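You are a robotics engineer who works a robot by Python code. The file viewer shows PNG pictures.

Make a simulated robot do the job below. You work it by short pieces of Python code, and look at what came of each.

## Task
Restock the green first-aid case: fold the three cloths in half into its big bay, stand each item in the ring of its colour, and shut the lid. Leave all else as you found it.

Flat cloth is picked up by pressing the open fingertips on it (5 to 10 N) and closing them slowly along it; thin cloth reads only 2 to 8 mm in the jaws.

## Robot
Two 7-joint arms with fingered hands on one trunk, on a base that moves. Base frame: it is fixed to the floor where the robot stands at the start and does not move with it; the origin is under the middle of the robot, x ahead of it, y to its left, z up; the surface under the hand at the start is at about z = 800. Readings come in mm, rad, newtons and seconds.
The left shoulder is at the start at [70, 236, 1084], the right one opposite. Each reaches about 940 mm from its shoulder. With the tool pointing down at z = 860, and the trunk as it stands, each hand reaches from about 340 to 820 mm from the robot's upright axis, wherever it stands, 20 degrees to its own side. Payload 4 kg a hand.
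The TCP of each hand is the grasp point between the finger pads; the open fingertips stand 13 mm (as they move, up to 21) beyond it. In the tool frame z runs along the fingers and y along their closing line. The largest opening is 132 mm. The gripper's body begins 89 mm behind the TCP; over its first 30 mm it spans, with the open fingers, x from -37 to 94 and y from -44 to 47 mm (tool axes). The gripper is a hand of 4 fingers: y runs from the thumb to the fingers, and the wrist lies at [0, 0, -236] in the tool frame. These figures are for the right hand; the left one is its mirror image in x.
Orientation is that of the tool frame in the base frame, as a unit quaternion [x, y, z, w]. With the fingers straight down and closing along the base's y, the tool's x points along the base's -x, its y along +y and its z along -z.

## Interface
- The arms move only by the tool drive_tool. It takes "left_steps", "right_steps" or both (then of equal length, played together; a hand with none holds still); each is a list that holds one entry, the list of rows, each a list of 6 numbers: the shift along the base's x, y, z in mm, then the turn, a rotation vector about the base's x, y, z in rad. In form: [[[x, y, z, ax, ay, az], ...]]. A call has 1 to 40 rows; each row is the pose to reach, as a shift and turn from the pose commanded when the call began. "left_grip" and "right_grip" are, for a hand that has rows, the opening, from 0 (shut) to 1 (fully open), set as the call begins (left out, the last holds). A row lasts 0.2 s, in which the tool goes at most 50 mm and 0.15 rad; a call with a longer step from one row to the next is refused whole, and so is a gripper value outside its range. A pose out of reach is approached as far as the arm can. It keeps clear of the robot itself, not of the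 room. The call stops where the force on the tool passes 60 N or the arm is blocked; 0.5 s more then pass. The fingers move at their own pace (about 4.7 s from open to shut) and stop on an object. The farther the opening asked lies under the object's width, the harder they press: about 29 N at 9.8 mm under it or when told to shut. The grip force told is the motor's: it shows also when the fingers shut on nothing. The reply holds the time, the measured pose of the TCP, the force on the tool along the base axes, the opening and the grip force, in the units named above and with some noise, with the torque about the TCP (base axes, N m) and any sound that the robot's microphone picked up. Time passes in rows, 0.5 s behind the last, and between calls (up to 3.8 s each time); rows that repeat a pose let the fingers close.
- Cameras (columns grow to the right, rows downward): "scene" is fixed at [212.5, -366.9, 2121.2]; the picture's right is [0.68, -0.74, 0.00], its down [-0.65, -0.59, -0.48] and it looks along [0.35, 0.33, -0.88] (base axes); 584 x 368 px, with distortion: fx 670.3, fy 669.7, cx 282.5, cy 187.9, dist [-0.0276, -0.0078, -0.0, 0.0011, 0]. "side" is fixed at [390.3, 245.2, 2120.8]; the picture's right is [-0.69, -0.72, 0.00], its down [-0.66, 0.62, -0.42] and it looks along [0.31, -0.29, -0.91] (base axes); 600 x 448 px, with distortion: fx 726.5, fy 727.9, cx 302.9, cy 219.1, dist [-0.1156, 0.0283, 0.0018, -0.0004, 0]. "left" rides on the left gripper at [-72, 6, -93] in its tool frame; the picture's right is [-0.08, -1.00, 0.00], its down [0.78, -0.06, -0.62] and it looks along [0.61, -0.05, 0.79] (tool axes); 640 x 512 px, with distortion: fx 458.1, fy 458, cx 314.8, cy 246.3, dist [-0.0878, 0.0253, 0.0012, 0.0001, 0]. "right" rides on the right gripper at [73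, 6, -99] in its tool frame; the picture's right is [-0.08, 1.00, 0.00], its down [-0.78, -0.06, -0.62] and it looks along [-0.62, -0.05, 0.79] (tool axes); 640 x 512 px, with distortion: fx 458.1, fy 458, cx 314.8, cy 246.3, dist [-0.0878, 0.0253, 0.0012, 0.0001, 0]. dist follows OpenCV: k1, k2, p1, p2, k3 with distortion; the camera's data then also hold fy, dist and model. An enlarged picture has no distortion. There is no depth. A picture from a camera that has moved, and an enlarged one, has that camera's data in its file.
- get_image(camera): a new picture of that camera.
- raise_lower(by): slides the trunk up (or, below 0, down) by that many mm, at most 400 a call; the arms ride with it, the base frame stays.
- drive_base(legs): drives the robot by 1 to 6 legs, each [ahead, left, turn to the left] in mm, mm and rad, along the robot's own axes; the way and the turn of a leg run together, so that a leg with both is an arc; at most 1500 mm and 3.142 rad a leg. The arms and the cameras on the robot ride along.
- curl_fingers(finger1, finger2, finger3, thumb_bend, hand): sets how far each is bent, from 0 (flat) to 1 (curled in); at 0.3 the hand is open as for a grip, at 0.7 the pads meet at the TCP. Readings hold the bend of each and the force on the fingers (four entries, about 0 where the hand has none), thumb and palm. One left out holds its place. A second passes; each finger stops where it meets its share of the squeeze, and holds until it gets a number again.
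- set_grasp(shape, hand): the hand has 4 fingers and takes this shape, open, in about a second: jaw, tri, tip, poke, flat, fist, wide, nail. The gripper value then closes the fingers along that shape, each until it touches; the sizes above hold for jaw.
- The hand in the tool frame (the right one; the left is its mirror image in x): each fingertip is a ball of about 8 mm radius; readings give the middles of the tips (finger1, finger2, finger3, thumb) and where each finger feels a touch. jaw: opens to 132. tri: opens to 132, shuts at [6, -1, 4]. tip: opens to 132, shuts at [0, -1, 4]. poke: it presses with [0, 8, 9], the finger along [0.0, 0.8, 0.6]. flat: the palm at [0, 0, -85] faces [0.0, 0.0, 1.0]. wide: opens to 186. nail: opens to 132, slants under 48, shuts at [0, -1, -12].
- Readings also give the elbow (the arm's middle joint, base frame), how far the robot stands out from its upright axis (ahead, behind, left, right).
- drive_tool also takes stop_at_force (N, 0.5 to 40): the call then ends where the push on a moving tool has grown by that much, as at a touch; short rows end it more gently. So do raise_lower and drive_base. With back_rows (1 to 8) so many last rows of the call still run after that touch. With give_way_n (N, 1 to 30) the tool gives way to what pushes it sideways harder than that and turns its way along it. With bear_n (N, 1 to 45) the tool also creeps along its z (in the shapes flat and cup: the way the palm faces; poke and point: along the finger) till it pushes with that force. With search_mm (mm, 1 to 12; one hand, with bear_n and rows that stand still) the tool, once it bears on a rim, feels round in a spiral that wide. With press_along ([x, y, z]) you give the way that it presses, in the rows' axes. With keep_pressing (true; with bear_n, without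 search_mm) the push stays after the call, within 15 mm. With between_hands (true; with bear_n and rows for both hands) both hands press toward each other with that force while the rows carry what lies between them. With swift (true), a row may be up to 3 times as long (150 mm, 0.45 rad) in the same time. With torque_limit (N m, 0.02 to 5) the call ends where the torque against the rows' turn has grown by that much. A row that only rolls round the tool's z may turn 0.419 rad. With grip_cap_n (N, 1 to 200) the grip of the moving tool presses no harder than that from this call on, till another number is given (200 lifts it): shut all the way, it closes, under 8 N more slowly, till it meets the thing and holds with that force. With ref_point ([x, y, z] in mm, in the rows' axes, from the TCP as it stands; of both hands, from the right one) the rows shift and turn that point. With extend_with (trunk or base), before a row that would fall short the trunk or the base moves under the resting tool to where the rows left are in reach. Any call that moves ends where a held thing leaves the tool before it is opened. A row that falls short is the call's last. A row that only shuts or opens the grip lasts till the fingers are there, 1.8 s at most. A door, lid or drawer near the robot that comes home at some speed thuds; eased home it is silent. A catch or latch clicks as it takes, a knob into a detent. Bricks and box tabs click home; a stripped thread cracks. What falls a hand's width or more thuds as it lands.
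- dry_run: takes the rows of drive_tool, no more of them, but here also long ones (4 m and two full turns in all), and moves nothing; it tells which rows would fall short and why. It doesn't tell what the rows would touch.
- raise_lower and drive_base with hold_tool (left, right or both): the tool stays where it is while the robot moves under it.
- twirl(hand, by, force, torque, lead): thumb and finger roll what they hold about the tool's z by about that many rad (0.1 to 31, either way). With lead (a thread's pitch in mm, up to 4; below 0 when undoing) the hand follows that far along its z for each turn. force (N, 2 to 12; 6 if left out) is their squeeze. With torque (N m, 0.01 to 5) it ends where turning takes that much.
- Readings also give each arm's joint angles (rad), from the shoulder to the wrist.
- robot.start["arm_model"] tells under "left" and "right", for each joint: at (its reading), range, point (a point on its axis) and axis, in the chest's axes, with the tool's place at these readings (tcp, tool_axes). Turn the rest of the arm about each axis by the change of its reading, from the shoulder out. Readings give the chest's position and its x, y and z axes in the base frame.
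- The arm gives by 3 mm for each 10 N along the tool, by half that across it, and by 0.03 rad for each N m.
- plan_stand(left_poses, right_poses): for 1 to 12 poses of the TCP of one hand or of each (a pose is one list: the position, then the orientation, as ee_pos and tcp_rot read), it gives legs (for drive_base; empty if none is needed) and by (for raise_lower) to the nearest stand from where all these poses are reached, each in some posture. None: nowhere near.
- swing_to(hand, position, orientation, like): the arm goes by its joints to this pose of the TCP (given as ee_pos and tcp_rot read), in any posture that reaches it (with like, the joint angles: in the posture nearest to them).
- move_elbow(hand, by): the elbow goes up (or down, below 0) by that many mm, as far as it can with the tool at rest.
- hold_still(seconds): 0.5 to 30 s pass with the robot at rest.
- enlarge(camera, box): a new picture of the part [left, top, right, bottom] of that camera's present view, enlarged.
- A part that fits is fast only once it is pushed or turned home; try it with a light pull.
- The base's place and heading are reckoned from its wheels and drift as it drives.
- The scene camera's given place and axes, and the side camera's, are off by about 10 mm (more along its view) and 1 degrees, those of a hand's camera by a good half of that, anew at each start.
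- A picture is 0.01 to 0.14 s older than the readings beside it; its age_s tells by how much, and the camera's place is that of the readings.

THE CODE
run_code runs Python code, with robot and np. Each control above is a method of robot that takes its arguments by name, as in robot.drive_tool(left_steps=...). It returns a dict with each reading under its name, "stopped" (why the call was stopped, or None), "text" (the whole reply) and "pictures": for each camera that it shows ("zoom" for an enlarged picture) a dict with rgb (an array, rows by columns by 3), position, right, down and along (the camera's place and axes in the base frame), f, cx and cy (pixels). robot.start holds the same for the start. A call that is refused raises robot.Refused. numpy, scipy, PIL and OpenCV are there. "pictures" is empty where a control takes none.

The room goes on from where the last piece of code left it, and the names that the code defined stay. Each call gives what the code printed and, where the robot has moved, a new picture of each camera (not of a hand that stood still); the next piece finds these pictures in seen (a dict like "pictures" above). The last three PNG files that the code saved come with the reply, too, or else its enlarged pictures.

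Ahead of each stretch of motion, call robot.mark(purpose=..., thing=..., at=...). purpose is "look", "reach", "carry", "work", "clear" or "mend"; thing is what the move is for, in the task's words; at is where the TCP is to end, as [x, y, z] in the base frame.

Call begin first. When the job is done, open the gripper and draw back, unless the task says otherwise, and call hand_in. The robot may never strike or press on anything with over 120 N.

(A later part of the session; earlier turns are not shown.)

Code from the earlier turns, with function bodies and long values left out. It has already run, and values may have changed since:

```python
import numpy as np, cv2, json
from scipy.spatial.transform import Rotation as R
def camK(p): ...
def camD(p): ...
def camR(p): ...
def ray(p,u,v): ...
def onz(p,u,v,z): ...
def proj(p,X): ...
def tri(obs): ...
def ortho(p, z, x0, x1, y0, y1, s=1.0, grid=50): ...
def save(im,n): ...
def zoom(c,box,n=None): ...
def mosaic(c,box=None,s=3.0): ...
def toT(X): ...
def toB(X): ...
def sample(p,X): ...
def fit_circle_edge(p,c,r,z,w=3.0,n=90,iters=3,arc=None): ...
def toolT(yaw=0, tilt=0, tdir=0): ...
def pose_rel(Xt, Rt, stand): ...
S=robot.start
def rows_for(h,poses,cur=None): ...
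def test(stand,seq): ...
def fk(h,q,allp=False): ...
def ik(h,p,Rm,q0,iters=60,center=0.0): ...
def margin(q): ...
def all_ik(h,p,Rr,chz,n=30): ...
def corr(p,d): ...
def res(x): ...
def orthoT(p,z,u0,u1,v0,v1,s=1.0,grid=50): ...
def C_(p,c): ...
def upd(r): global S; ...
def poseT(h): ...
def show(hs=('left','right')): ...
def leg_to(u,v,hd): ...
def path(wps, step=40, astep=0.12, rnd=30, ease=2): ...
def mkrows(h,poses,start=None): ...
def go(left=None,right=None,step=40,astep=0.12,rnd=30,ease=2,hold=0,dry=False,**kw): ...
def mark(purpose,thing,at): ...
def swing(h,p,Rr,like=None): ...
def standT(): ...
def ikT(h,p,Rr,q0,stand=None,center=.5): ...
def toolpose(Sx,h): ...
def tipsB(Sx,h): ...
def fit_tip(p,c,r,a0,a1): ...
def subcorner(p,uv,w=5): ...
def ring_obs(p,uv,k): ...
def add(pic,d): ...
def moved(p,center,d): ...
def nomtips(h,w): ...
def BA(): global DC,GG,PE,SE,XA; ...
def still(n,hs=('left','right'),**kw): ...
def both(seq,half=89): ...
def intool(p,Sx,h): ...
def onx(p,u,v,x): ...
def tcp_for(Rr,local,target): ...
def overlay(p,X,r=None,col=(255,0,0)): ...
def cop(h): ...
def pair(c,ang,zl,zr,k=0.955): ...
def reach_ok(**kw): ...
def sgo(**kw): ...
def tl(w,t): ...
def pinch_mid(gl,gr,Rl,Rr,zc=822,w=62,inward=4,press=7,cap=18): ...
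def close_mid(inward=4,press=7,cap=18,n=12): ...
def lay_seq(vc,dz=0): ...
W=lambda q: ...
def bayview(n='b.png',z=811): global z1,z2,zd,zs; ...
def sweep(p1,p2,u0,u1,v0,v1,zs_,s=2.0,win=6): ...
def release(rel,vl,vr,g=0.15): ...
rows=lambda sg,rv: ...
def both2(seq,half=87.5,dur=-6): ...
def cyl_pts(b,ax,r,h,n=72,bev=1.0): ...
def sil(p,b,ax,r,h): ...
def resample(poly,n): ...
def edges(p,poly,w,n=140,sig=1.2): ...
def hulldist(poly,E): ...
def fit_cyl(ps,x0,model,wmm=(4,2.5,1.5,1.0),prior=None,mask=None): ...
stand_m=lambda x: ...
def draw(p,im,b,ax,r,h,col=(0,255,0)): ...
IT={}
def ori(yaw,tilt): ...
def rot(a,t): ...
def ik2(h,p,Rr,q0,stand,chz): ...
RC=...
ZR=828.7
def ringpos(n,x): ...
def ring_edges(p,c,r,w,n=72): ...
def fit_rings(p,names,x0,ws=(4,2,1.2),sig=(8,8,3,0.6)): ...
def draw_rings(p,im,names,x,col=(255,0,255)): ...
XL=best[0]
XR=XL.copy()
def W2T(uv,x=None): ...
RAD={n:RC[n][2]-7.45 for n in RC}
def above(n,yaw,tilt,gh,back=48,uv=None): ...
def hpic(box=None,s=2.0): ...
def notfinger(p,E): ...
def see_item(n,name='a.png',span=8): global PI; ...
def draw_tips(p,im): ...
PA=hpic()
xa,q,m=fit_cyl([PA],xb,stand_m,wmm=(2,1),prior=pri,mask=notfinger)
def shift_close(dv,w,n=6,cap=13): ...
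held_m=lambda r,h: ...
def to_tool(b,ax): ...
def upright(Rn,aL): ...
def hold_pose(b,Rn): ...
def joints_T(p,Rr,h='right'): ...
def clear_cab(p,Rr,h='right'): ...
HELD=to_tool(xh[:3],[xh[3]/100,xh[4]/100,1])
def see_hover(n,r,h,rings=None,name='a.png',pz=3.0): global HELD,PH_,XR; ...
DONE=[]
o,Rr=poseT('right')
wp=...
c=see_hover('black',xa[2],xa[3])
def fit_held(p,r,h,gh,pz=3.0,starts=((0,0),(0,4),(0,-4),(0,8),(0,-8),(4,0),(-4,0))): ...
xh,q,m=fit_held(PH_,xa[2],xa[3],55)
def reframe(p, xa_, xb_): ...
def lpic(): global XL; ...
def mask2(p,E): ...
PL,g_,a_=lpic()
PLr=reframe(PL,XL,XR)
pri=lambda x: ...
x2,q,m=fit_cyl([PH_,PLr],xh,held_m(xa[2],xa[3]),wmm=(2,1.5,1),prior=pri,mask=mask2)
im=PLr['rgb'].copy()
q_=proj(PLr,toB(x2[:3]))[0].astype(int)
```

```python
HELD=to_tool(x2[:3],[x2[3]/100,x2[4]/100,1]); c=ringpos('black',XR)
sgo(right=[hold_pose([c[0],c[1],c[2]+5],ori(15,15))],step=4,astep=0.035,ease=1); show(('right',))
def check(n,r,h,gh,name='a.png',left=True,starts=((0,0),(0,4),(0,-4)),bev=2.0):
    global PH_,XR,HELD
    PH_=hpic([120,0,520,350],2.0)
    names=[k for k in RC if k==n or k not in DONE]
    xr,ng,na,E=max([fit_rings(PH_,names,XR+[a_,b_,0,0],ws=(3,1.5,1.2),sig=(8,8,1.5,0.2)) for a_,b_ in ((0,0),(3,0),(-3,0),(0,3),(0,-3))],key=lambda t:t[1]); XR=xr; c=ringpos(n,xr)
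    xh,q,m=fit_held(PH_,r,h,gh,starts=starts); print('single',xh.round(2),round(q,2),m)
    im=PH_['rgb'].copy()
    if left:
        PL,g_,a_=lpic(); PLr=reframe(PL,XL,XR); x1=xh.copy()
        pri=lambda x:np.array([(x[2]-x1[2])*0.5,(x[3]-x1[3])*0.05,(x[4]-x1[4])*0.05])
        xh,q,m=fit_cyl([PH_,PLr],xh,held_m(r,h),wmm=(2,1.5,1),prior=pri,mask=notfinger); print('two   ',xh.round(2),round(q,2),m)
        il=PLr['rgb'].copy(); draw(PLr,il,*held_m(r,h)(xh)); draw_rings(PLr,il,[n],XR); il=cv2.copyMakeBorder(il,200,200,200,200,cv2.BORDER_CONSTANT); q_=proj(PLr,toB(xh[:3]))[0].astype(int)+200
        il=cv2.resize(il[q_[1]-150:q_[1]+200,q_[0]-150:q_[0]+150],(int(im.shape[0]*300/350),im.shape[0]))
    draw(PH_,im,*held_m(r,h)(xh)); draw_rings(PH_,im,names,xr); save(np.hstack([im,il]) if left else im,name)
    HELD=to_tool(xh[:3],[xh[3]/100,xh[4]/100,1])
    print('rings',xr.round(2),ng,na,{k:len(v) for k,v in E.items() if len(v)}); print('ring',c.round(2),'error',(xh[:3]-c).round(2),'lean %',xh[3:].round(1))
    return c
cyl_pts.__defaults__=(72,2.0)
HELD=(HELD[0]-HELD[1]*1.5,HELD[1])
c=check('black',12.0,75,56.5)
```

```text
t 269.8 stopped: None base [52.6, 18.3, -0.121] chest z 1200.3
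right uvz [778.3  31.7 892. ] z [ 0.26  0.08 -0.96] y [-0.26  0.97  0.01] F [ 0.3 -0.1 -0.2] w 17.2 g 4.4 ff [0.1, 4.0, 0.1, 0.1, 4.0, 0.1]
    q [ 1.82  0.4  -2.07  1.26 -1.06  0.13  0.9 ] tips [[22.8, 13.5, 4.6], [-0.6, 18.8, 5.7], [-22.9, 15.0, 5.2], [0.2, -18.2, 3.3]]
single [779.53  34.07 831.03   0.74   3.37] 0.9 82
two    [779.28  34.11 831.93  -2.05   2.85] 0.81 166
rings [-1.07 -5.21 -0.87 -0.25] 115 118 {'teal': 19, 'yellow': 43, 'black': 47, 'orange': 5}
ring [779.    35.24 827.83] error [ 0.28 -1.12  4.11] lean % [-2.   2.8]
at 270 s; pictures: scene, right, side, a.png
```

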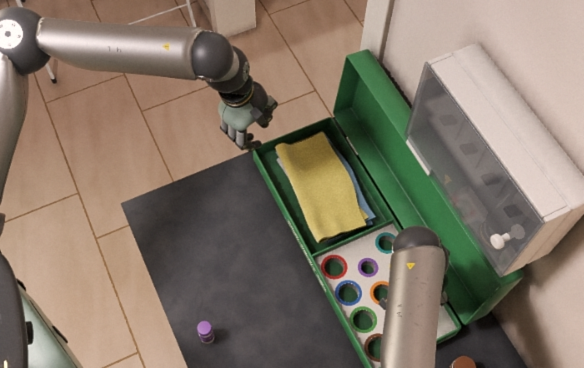

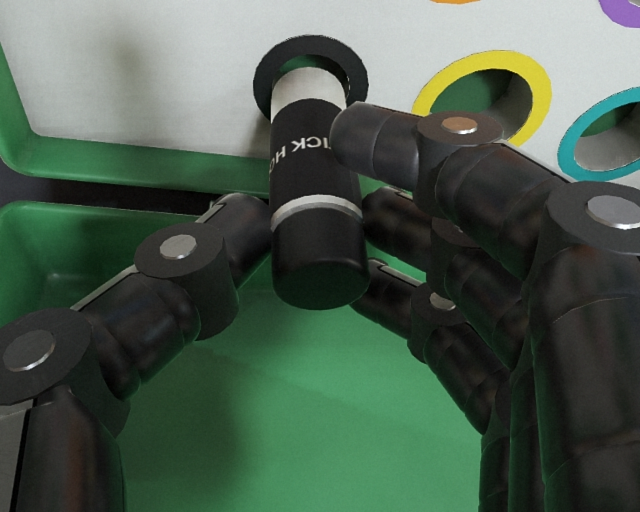

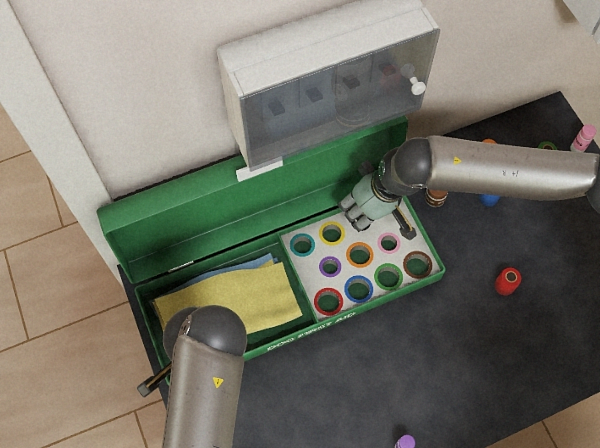

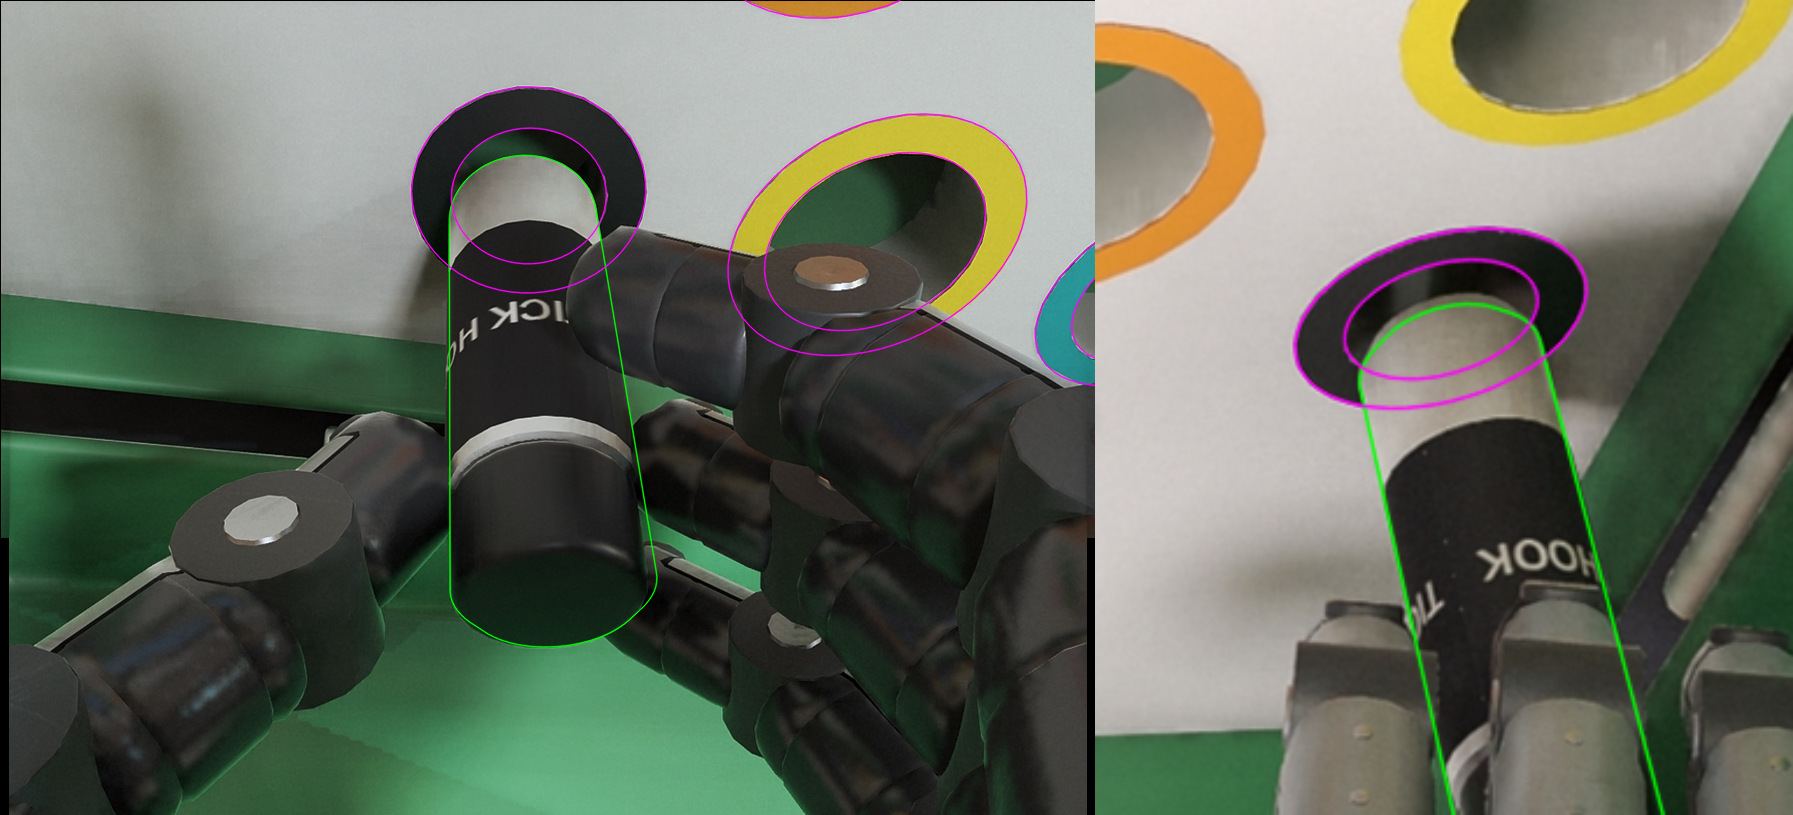

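```python
def bottom():
    o,Rr=poseT('right'); return o+Rr.apply(HELD[0])
def insert(c,depth=24.5,f=3.0,dz0=0.0):
    o,Rr=poseT('right'); b=bottom(); e=np.r_[c[:2]-b[:2],0]; H=b[2]-c[2]
    zs_=[dz0,dz0-1.0]+list(np.linspace(dz0-3.5,-(H+depth),int(np.ceil((H+depth+dz0-3.5)/4.5))+1))
    rows=[[float(a) for a in np.r_[toB(e+[0,0,z]),0,0,0]] for z in zs_]
    r=upd(robot.drive_tool(right_steps=[rows],stop_at_force=f)); print(r['stopped'],[l for l in r['text'].split('\n') if 'sound' in l]); show(('right',)); print('bottom rel ring',(bottom()-c).round(2))
insert(c)
```

```text
stopped in row 9 (right hand): the force on the tool changed by as much as was asked; the commanded pose now lies on the row's line, as far along as the tool got []
t 272.4 stopped: stopped in row 9 (right hand): the force on the tool changed by as much as was asked; the commanded pose now lies on the row's line, as far along as the tool got base [52.6, 18.3, -0.121] chest z 1200.3
right uvz [778.   32.9 866.7] z [ 0.26  0.08 -0.96] y [-0.26  0.97  0.01] F [ 0.2 -0.2  0.9] w 16.3 g 4.5 ff [0.0, 4.1, 0.0, 0.1, 4.3, 0.0]
    q [ 1.77  0.39 -2.07  1.24 -1.03  0.1   0.89] tips [[23.5, 12.1, 3.7], [-0.8, 19.1, 5.0], [-22.9, 15.0, 5.2], [0.2, -18.2, 3.3]]
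bottom rel ring [ -0.06   0.02 -21.2 ]
at 272 s; pictures: scene, right, side
```

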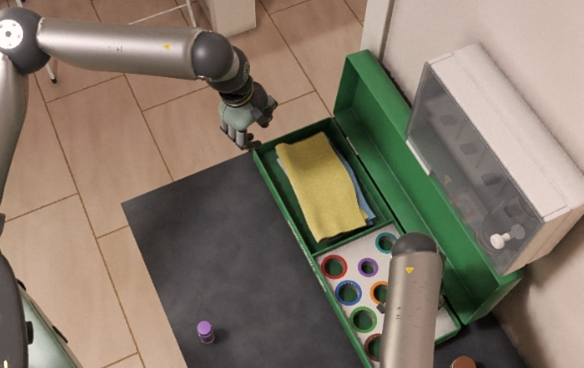

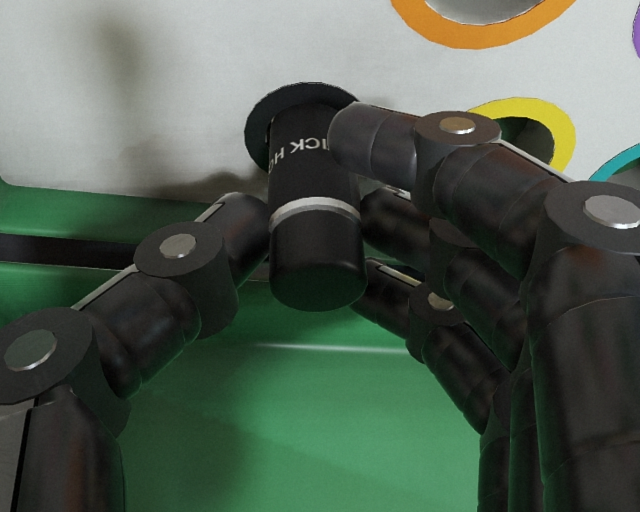

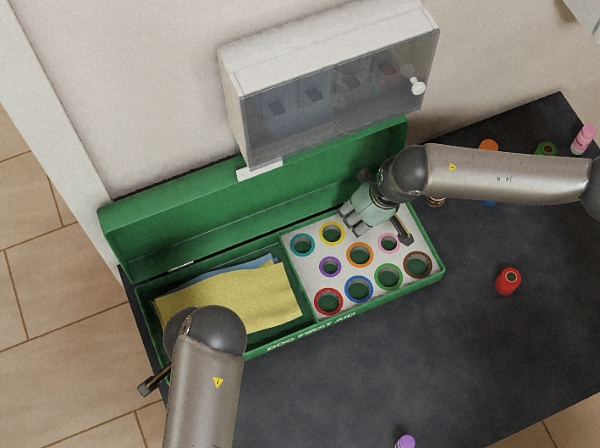

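```python
GL=np.array([0.4,3.1,4.5])
def go_rows(wp,pre=0,step=42,astep=0.13,rnd=35,ease=3,**kw):
    st0=poseT('right'); pp=path({'right':[st0]+[(np.array(p,float),Rr) for p,Rr in wp]},step,astep,rnd,ease)['right']
    rows=mkrows('right',[st0]*pre+pp)
    t=robot.dry_run(right_steps=rows)['text']
    if not t.startswith('every row is in reach'): print([l for l in t.split('\n') if 'short' in l]); raise RuntimeError('out of reach')
    r=upd(robot.drive_tool(right_steps=rows,**kw)); print(r['stopped'],[l for l in r['text'].split('\n') if 'sound' in l or 'short' in l]); return r
def leave(n,gw,up=45,back=6,pre=3):
    o,Rr=poseT('right'); d=Rr.apply([1,0,0])*[1,1,0]; d/=np.linalg.norm(d)
    mark('clear',NAME[n],o+[0,0,up]+d*back)
    go_rows([(o+[0,0,up*0.55],Rr),(o+[0,0,up]+d*back,Rr)],pre=pre,step=20,rnd=5,ease=1,right_grip=gw/132); DONE.append(n)
NAME=dict(black='black bottle',yellow='yellow bottle',teal='teal bottle',pink='pink bottle',purple='purple bottle',orange='orange jar',brown='brown jar',red='red roll',blue='blue roll',green='green roll')
leave('black',34)
p,Rr=above('yellow',-10,15,50,back=55)
mark('reach','yellow bottle',p+Rr.apply([0,0,55]))
go_rows([([720,-20,935],ori(12,15)),([620,-380,940],ori(-8,15)),(p,Rr)],right_grip=(36+22)/132); show(('right',))
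xb=see_item('yellow',span=14)
```

```text
None []
['right hand would fall short: row 13, 14, 15, 16 (row 13: joint 3, 5 at its end (1 is at the shoulder); short by 25.0 mm and 0.017 rad; another posture of the arm reaches the last pose; with extend_with the robot looks for a place from which the rows are in reach)']
Traceback (most recent call last):
  File "code126", line 16, in <module>
    go_rows([([720,-20,935],ori(12,15)),([620,-380,940],ori(-8,15)),(p,Rr)],right_grip=(36+22)/132); show(('right',))
    ~~~~~~~^^^^^^^^^^^^^^^^^^^^^^^^^^^^^^^^^^^^^^^^^^^^^^^^^^^^^^^^^^^^^^^^^^^^^^^^^^^^^^^^^^^^^^^^
  File "code126", line 6, in go_rows
    if not t.startswith('every row is in reach'): print([l for l in t.split('\n') if 'short' in l]); raise RuntimeError('out of reach')
                                                                                                     ^^^^^^^^^^^^^^^^^^^^^^^^^^^^^^^^^^
RuntimeError: out of reach
at 275 s; pictures: scene, right, side
```

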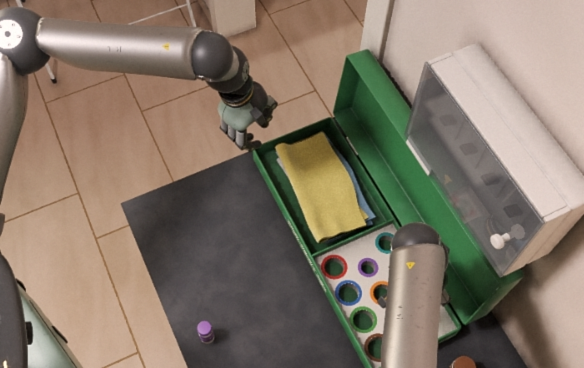

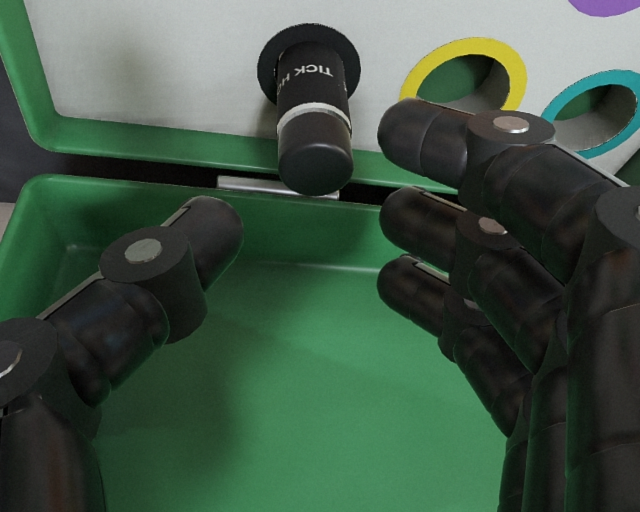

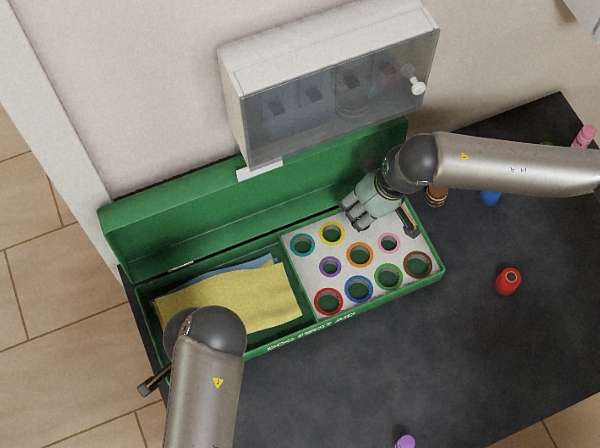

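```python
def dry(wp,step=42,astep=0.13,rnd=35,ease=3):
    st0=poseT('right'); pp=path({'right':[st0]+[(np.array(p,float),Rr) for p,Rr in wp]},step,astep,rnd,ease)['right']
    t=robot.dry_run(right_steps=mkrows('right',pp))['text']
    return 'ok' if t.startswith('every row is in reach') else [l[:150] for l in t.split('\n') if 'short' in l]
for yaw,t in [(-10,15),(-25,15),(-40,15),(-10,22),(-25,22),(-40,22),(10,15),(10,22)]:
    p,Rr=above('yellow',yaw,t,50,back=55); pg,_=above('yellow',yaw,t,50,back=0)
    print(yaw,t,dry([([720,-20,918],ori(10,15)),([625,-300,918],ori(yaw*0.7,t)),(p,Rr),(pg,Rr)]),np.round(joints_T(p,Rr)[1],2))
```

```text
-10 15 ok [ 0.6   1.76 -0.73  1.8  -1.2  -0.01  0.56]
-25 15 ['right hand would fall short: row 13, 14 (row 13: joint 3, 5 at its end (1 is at the shoulder); short by 17.0 mm and 0.017 rad; another posture of the '] [ 0.38  1.75 -0.51  1.82 -1.25 -0.07  0.87]
-40 15 ['right hand would fall short: row 13, 14 (row 13: joint 3, 5 at its end (1 is at the shoulder); short by 5.0 mm and 0.0 rad; another posture of the arm'] [ 2.57  1.54 -2.57  1.75 -1.47 -0.21  1.13]
-10 22 ok [ 0.86  1.84 -1.04  1.94 -1.03 -0.1   0.58]
-25 22 ok [ 0.68  1.8  -0.85  1.97 -1.13 -0.2   0.92]
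-40 22 ['right hand would fall short: row 13, 14 (row 13: joint 3, 5 at its end (1 is at the shoulder); short by 15.0 mm and 0.017 rad; another posture of the '] [ 0.22  1.78 -0.4   1.96 -1.22 -0.24  1.28]
10 15 ok [ 0.73  1.76 -0.85  1.73 -1.18  0.09  0.13]
10 22 ok [ 1.09  1.85 -1.24  1.84 -1.03  0.05  0.12]
at 275 s; pictures: scene, side
```

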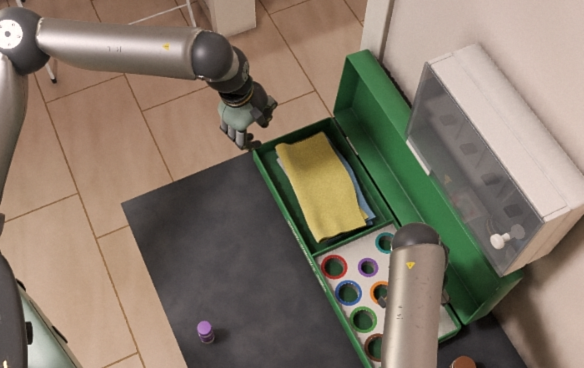

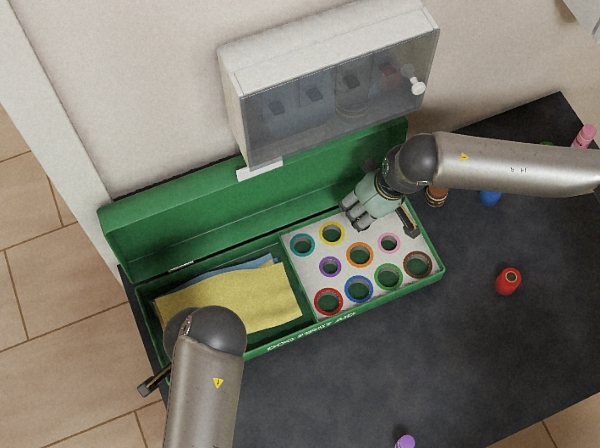

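```python
p,Rr=above('yellow',0,19,50,back=55)
mark('reach','yellow bottle',p+Rr.apply([0,0,55]))
go_rows([([720,-20,918],ori(10,16)),([620,-310,916],ori(2,19)),(p,Rr)],right_grip=(36+22)/132); show(('right',))
xb=see_item('yellow',span=14)
```

```text
None []
t 279.3 stopped: None base [52.6, 18.3, -0.121] chest z 1201.3
right uvz [ 595.9 -458.7  909.5] z [ 0.32  0.01 -0.95] y [-0.01  1.    0.01] F [0.1 0.  0.1] w 57.3 g 0.1 ff [0.0, 0.0, 0.1, 0.1, 0.0, 0.0]
    q [ 1.88  1.79 -1.78  1.83 -1.36 -0.13  0.27] tips [[23.3, 36.8, 5.7], [0.4, 35.9, 5.4], [-22.4, 36.1, 5.8], [-0.3, -37.6, 2.7]]
yellow seen [ 608.79 -458.61   17.95   72.23] 0.82 142 expected [ 614.6 -455.9]
at 279 s; pictures: scene, right, side, a.png
```

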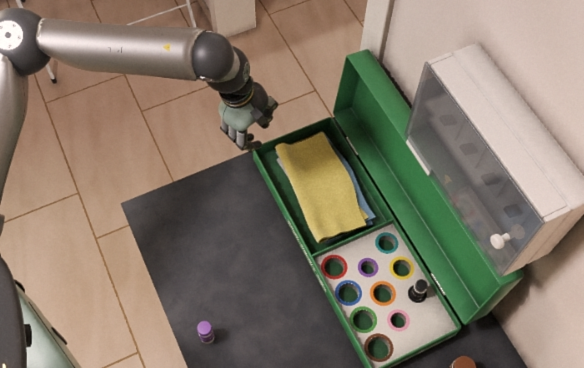

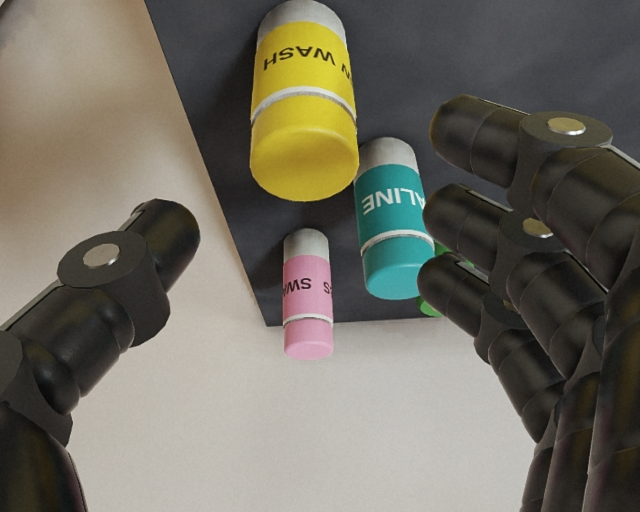

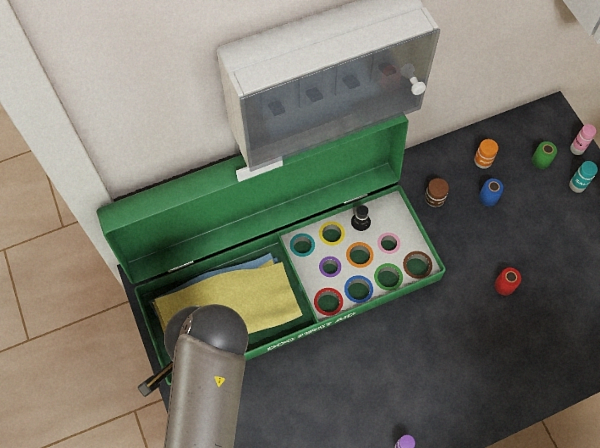

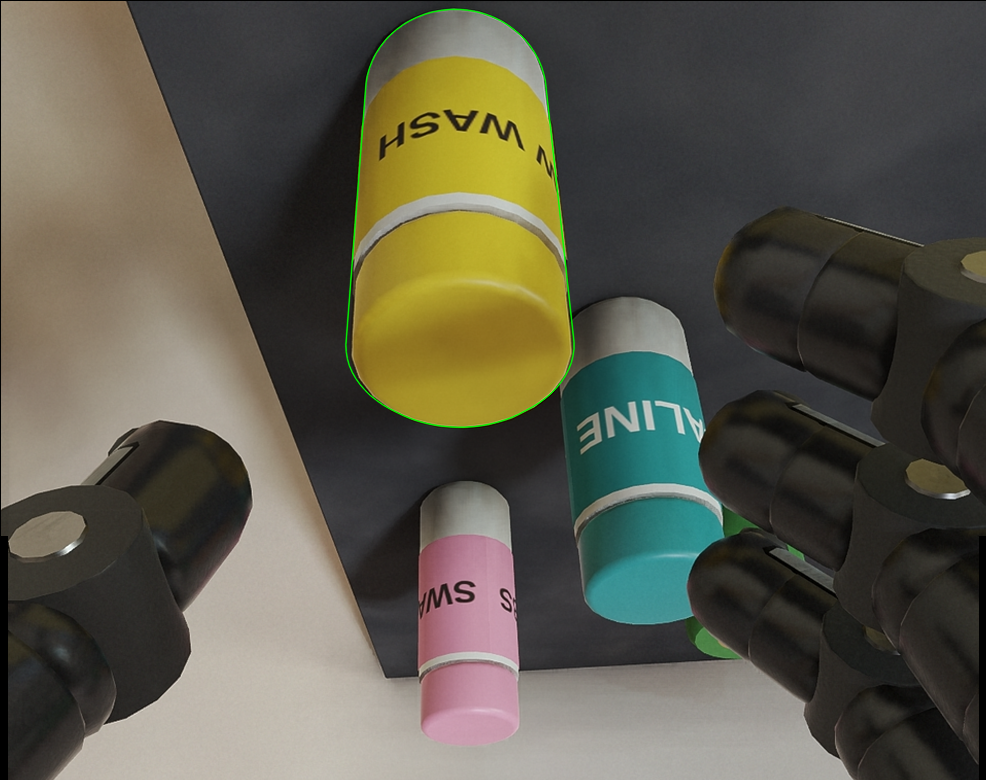

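```python
CAP=[0.6,2.0]
def cyl_pts(b,ax,r,h,n=72):
    cap,bev=CAP; ax=np.array(ax,float)/np.linalg.norm(ax); e1=np.cross(ax,[0.3,1,0.1]); e1/=np.linalg.norm(e1); e2=np.cross(ax,e1)
    th=np.linspace(0,2*np.pi,n,endpoint=False); c=np.outer(np.cos(th),e1)+np.outer(np.sin(th),e2); k=0.293*bev
    prof=[(0,r-bev),(k,r-k),(bev,r),(h-19,r),(h-bev,r-cap),(h-k,r-cap-k),(h,r-cap-bev)]
    return np.vstack([b+ax*z+c*rr for z,rr in prof])
ZT=801.8
def also(names):
    for k in names:
        c=TOLD.get(k,W2T(IT[k])+[-2,-2]); r=RAD[k]; h=IT[k][3]
        x,q,m=max([fit_cyl([PI],[c[0]+a_,c[1]+b_,r,h],stand_m,wmm=(4,2,1),prior=lambda x:np.array([(x[2]-r)*3,(x[3]-h)*0.5]),mask=notfinger) for a_,b_ in ((0,0),(4,0),(-4,0),(0,4),(0,-4))],key=lambda t:t[1]*t[2])
        print(k,x.round(1),round(q,2),m,'vs',W2T(IT[k]).round(1))
        if q>0.6: TOLD[k]=x[:2]
TOLD={}
also(['teal','pink'])
xb,q,m=fit_cyl([PI],xb,stand_m,wmm=(2,1),prior=lambda x:np.array([(x[2]-18)*3]),mask=notfinger); print(xb,q,m)
def grasp(n,xb,Rg,gh,under=10,cap=13):
    global HELD,XA_,PA
    pg=tcp_for(Rg,GL,[xb[0],xb[1],ZT+gh]); mark('reach',NAME[n],pg)
    go_rows([(pg-Rg.apply([0,0,24]),Rg),(pg,Rg)],step=17,rnd=8,ease=2)
    PA=hpic(); r=RAD[n]
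    XA_,q,m=fit_cyl([PA],xb,stand_m,wmm=(2.5,1.5,1),prior=lambda x:np.array([(x[2]-r)*3,(x[3]-xb[3])*0.3]),mask=notfinger)
    o,Rr=poseT('right'); e=Rr.inv().apply(np.array([XA_[0],XA_[1],ZT+gh])-o)-GL; print('at grasp',XA_.round(2),round(q,2),m,'off centre',e.round(2))
    im=PA['rgb'].copy(); draw(PA,im,*stand_m(XA_)); save(im,'g.png')
    if q<0.5 or np.abs(e).max()>4: raise RuntimeError('check the grasp')
    dv=Rr.apply(e)*[1,1,0]; dv=dv if np.linalg.norm(dv)>0.7 else dv*0
    shift_close(dv,2*r-under,n=6,cap=cap)
    b,a=to_tool([XA_[0],XA_[1],ZT],[0,0,1]); g=b+a*gh; b[1]+=GL[1]-g[1]; HELD=(b,a)
grasp('yellow',xb,ori(0,19),52)
o,Rr=poseT('right'); c=ringpos('yellow',XR)
wp=[(o+[-3,0,25],Rr),hold_pose([590,-400,850],ori(2,19)),hold_pose([610,-230,868],ori(8,19)),hold_pose([690,20,866],ori(22,19)),hold_pose([c[0]-8,c[1]-2,858],ori(28,19)),hold_pose([c[0],c[1],c[2]+9],ori(28,19))]
print([clear_cab(*w) for w in wp[-3:]],dry(wp,28))
```

```text
teal [ 682.9 -421.3   16.8   76.7] 0.72 90 vs [ 688.9 -420.9]
pink [ 756.8 -468.7   15.1   78.6] 0.92 142 vs [ 763.4 -468.3]
[ 609.49 -458.58   18.13   72.27] 0.9361702127659575 141
None []
at grasp [ 609.14 -458.56   18.11   72.07] 0.93 142 off centre [-0.3   0.43  0.2 ]
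None
t 283.6 stopped: None base [52.6, 18.3, -0.121] chest z 1201.4
right uvz [ 608.5 -461.2  858.4] z [ 0.33 -0.01 -0.95] y [ 0.    1.   -0.01] F [-0.  -1.   2.9] w 28.1 g 5.7 ff [0.1, 4.3, 0.0, 0.0, 5.5, 0.0]
    q [ 1.79  1.75 -1.89  1.78 -1.16 -0.16  0.26] tips [[22.5, 17.8, 4.2], [-0.6, 24.8, 6.4], [-23.2, 17.8, 4.8], [-0.9, -23.8, 2.8]]
[(121, 120, np.float64(0.42)), (82, 41, np.float64(0.45)), (78, 42, np.float64(0.46))] ok
at 284 s; pictures: scene, right, side, g.png
```

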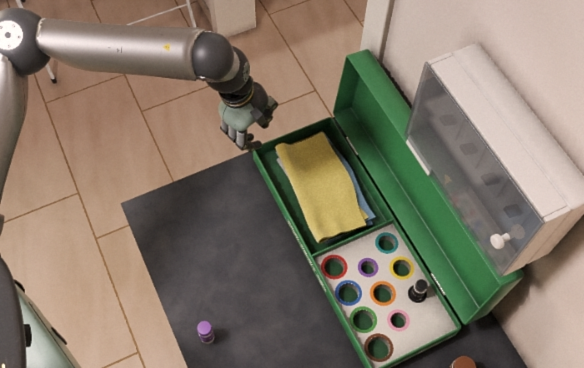

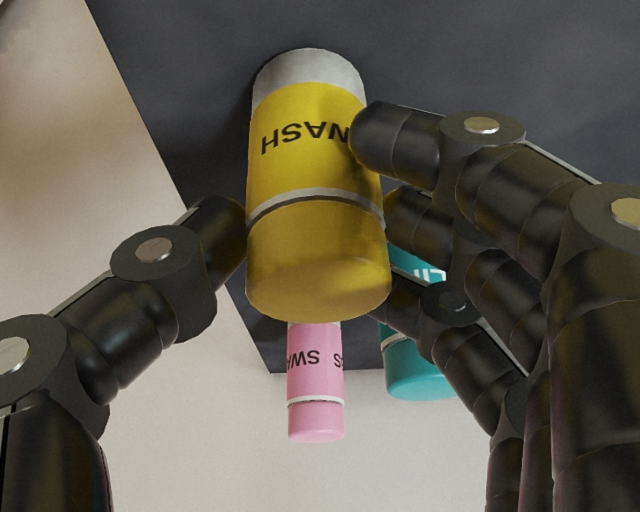

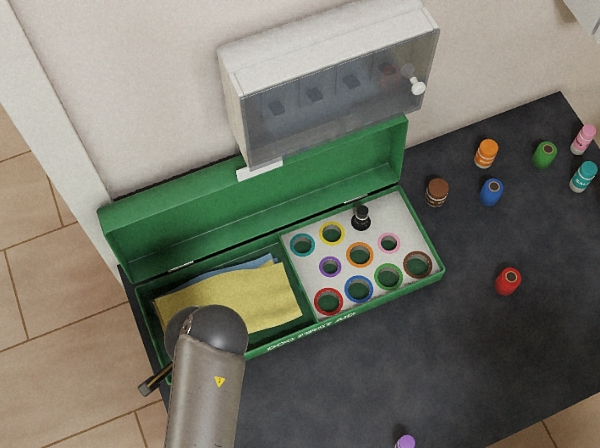

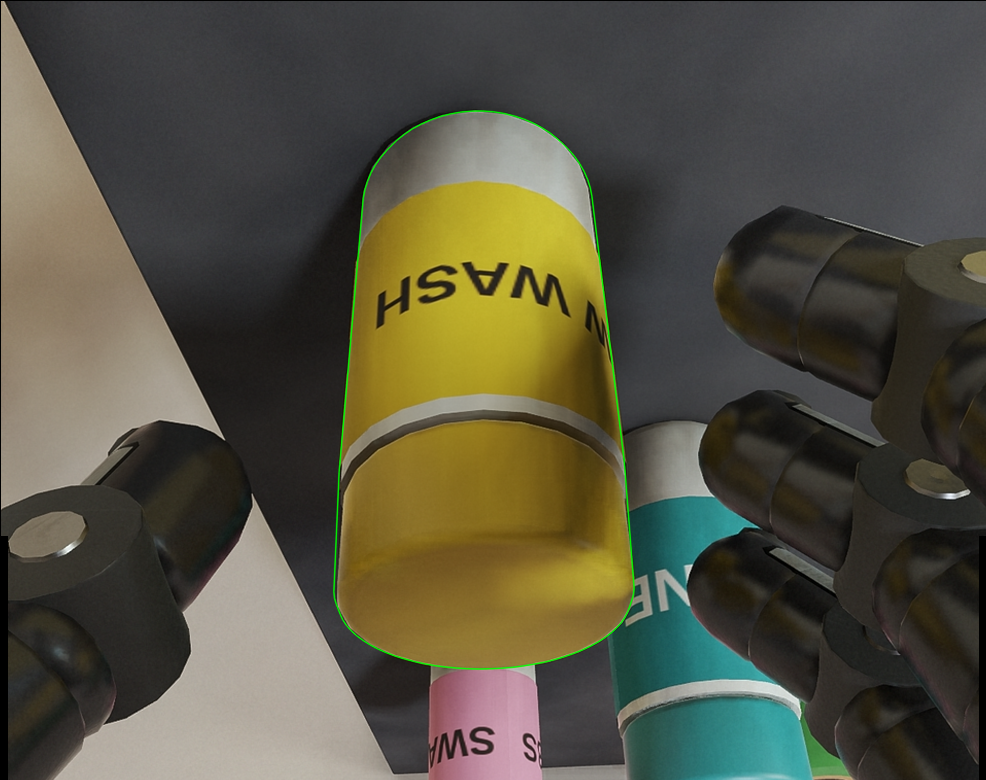

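```python
mark('carry','yellow bottle',hold_pose([c[0],c[1],806],ori(28,19))[0])
go_rows(wp,step=30,rnd=25); show(('right',))
c=check('yellow',XA_[2],XA_[3],52,starts=((0,0),(0,4),(0,-4),(4,0),(-4,0)))
```

```text
None []
t 289.6 stopped: None base [52.6, 18.3, -0.121] chest z 1200.8
right uvz [779.1  93.5 892.6] z [ 0.29  0.15 -0.95] y [-0.47  0.88 -0.01] F [ 0.1  0.  -0.7] w 27.8 g 6.1 ff [0.0, 3.9, 0.0, 0.1, 3.9, 0.1]
    q [ 1.72  0.34 -1.89  1.18 -1.1   0.03  0.64] tips [[23.2, 18.7, 4.1], [-0.6, 24.8, 6.4], [-23.2, 17.8, 4.8], [-0.5, -24.7, 4.3]]
single [779.96  96.06 835.95  -2.41   2.17] 0.99 90
two    [780.27  96.34 835.59  -2.14   1.67] 0.8 182
rings [-1.66 -5.53 -1.09 -0.26] 91 94 {'teal': 34, 'yellow': 44, 'purple': 12}
ring [778.23  96.96 827.61] error [ 2.05 -0.62  7.97] lean % [-2.1  1.7]
at 290 s; pictures: scene, right, side, a.png
```

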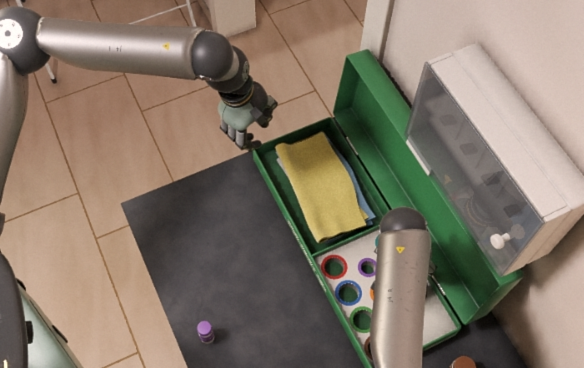

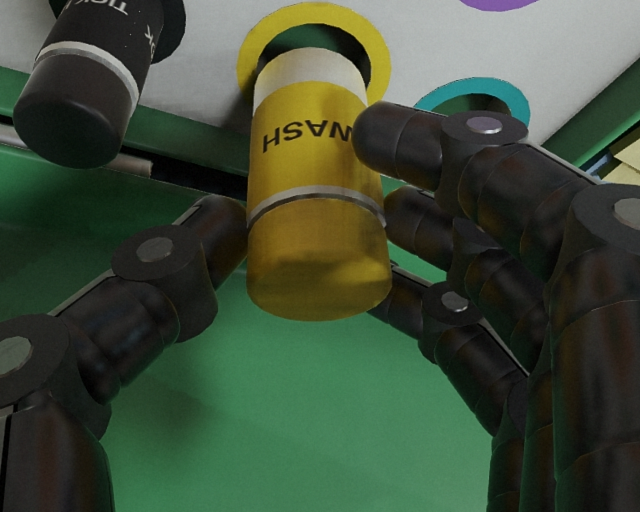

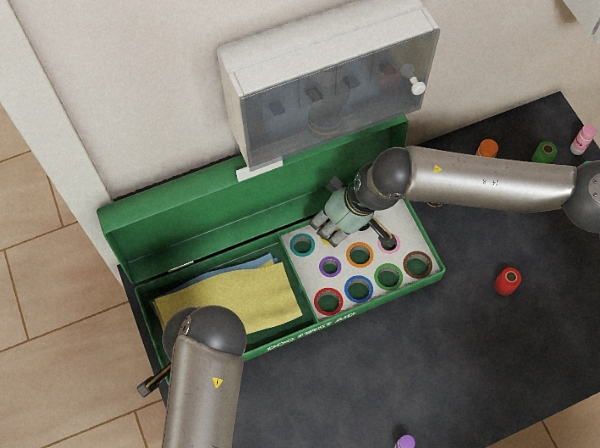

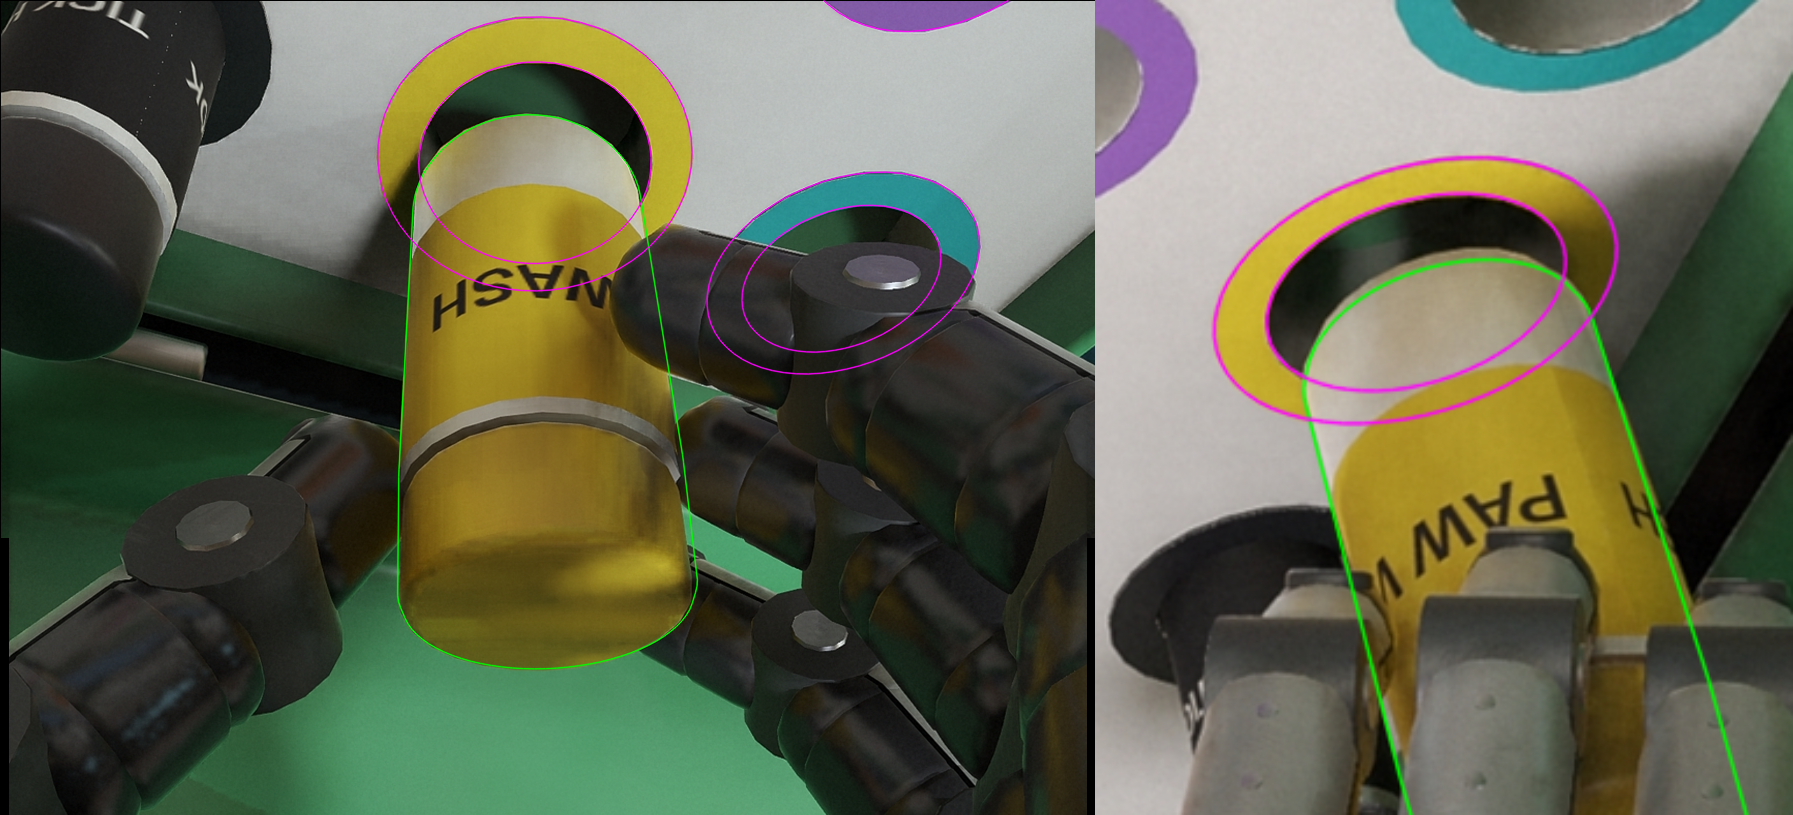

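```python
def insert(c,depth=24.0,f=3.0):
    o,Rr=poseT('right'); b=bottom(); H=b[2]-c[2]
    z0=max(H-2.5,min(H,4.5)); z1=max(z0-1.5,min(z0,3.5))
    zs_=[z0,z1]+list(np.linspace(z1-2.5,-depth,int(np.ceil((z1-2.5+depth)/4.8))+1))
    rows=mkrows('right',[hold_pose([c[0],c[1],c[2]+z],Rr) for z in zs_])
    r=upd(robot.drive_tool(right_steps=rows,stop_at_force=f)); print(r['stopped'] and r['stopped'][:60],[l for l in r['text'].split('\n') if 'sound' in l]); show(('right',)); d=bottom()-c; print('bottom rel ring',d.round(2)); return d
d=insert(c)
```

```text
stopped in row 9 (right hand): the force on the tool changed []
t 292.1 stopped: stopped in row 9 (right hand): the force on the tool changed by as much as was asked; the commanded pose now lies on the row's line, as far along as the tool got base [52.6, 18.3, -0.121] chest z 1200.7
right uvz [778.3  93.8 864.8] z [ 0.27  0.16 -0.95] y [-0.47  0.88  0.02] F [-0.   0.1 -0.3] w 27.9 g 5.7 ff [0.0, 4.2, 0.1, 0.0, 4.1, 0.0]
    q [ 1.67  0.34 -1.89  1.15 -1.06  0.02  0.62] tips [[23.2, 18.7, 4.1], [-0.6, 24.8, 6.4], [-23.2, 17.8, 4.8], [-0.5, -24.7, 4.3]]
bottom rel ring [  0.2    0.37 -19.8 ]
at 292 s; pictures: scene, right, side
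```

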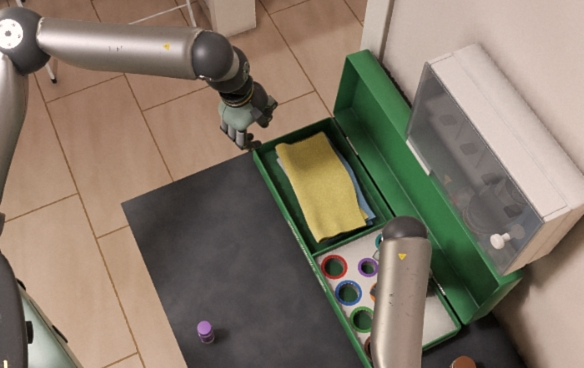

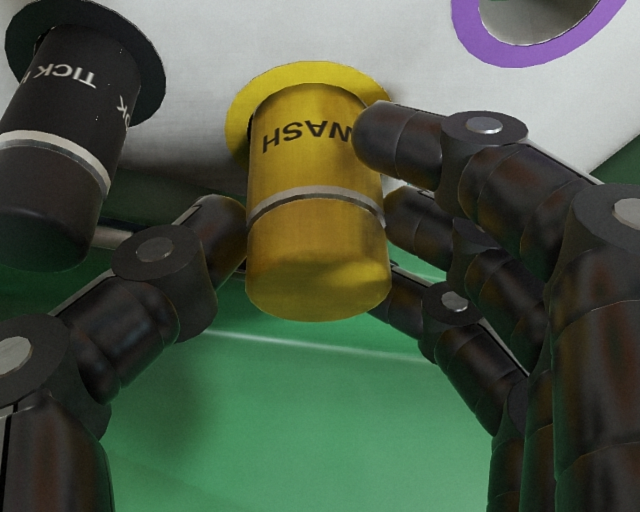

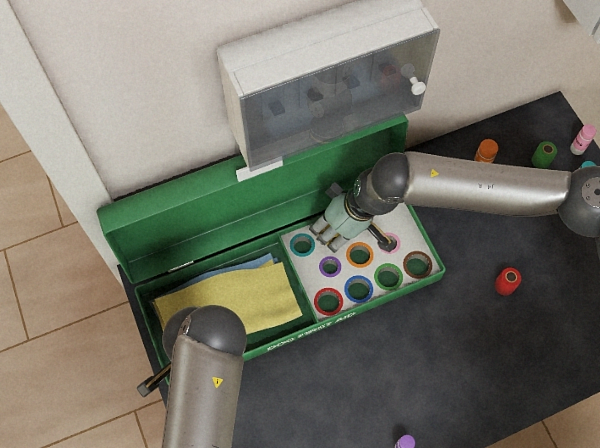

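```python
leave('yellow',46)
IT['teal'][3]=76; IT['pink'][3]=78
def see_item(n,name='a.png',span=8):
    global PI
    PI=hpic(); c=TOLD.get(n,W2T(IT[n])+[-2,-1]); r=RAD[n]; h=IT[n][3]
    pri=lambda x:np.array([(x[2]-r)*3,(x[3]-h)*0.2])
    c_=[fit_cyl([PI],[c[0]+a_,c[1]+b_,r,h],stand_m,wmm=(4,2,1),prior=pri,mask=notfinger) for a_,b_ in ((0,0),(span/2,0),(-span/2,0),(0,span/2),(0,-span/2))]
    x,q,m=max(c_,key=lambda t:t[1]*t[2]); im=PI['rgb'].copy(); draw(PI,im,*stand_m(x)); save(im,name); print(n,'seen',x.round(2),round(q,2),m,'expected',np.round(c,1))
    if q<0.6: raise RuntimeError('poor fit')
    return x
p,Rr=above('teal',0,19,54,back=52,uv=TOLD['teal'])
mark('reach','teal bottle',p+Rr.apply([0,0,52]))
go_rows([([715,40,918],ori(22,19)),([655,-300,918],ori(4,19)),(p,Rr)],right_grip=(34+20)/132); show(('right',))
xb=see_item('teal')
grasp('teal',xb,ori(0,19),54)
o,Rr=poseT('right'); c=ringpos('teal',XR)
wp=[(o+[-3,0,25],Rr),hold_pose([655,-370,852],ori(2,19)),hold_pose([635,-220,868],ori(10,19)),hold_pose([680,80,866],ori(36,19)),hold_pose([c[0]-22,c[1]-2,858],ori(44,19)),hold_pose([c[0],c[1],850],ori(45,19)),hold_pose([c[0],c[1],c[2]+9],ori(45,19))]
print([clear_cab(*w) for w in wp[-3:]],dry(wp,30))
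```

```text
None []
None []
t 299.1 stopped: None base [52.6, 18.3, -0.121] chest z 1200.1
right uvz [ 665.7 -423.5  908.8] z [ 0.32  0.01 -0.95] y [-0.    1.    0.01] F [ 0.2  0.2 -0.2] w 52.9 g 0.2 ff [0.0, 0.0, 0.0, 0.1, 0.1, 0.0]
    q [ 1.8   1.57 -1.77  1.69 -1.28 -0.11  0.36] tips [[23.0, 33.7, 4.8], [1.0, 34.0, 5.3], [-23.9, 34.7, 4.4], [0.3, -36.1, 3.8]]
Traceback (most recent call last):
  File "code132", line 7, in see_item
    c_=[fit_cyl([PI],[c[0]+a_,c[1]+b_,r,h],stand_m,wmm=(4,2,1),prior=pri,mask=notfinger) for a_,b_ in ((0,0),(span/2,0),(-span/2,0),(0,span/2),(0,-span/2))]
        ~~~~~~~^^^^^^^^^^^^^^^^^^^^^^^^^^^^^^^^^^^^^^^^^^^^^^^^^^^^^^^^^^^^^^^^^^^^^^^^^
  File "code109", line 39, in fit_cyl
    s=least_squares(res,x,loss='cauchy',f_scale=0.3,diff_step=None,x_scale=1.0); x=s.x
  File "code109", line 36, in res
    o=[hulldist(sil(p,*model(x)),E)/k for p,E,k in zip(ps,Es,ks)]
                ~~~^^^^^^^^^^^^^
  File "code109", line 8, in sil
    q=proj(p,RT.apply(cyl_pts(np.array(b,float),ax,r,h))); return q[ConvexHull(q).vertices]
                                                                    ~~~~~~~~~~^^^
scipy.spatial._qhull.QhullError: QH6421 qhull internal error (qh_maxsimplex): qh.MAXwidth required for qh_maxsimplex.  Used to estimate determinate

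While executing:  | qhull i Qt
Options selected for Qhull 2020.2.r 2020/08/31:
  run-id 787808407  incidence  Qtriangulate  _pre-merge  _zero-centrum
  _max-width  0  Error-roundoff 8.6e-12  _one-merge 4.3e-11
  _near-inside 2.1e-10  Visible-distance 1.7e-11  U-max-coplanar 1.7e-11
  Width-outside 3.4e-11  _wide-facet 1e-10  _maxoutside 5.1e-11

A Qhull internal error has occurred.  Please send the input and output to
qhull_bug@qhull.org. If you can duplicate the error with logging ('T4z'), please
include the log file.
at 299 s; pictures: scene, right, side, 853_zoom.png, 854_zoom.png, 855_zoom.png
```

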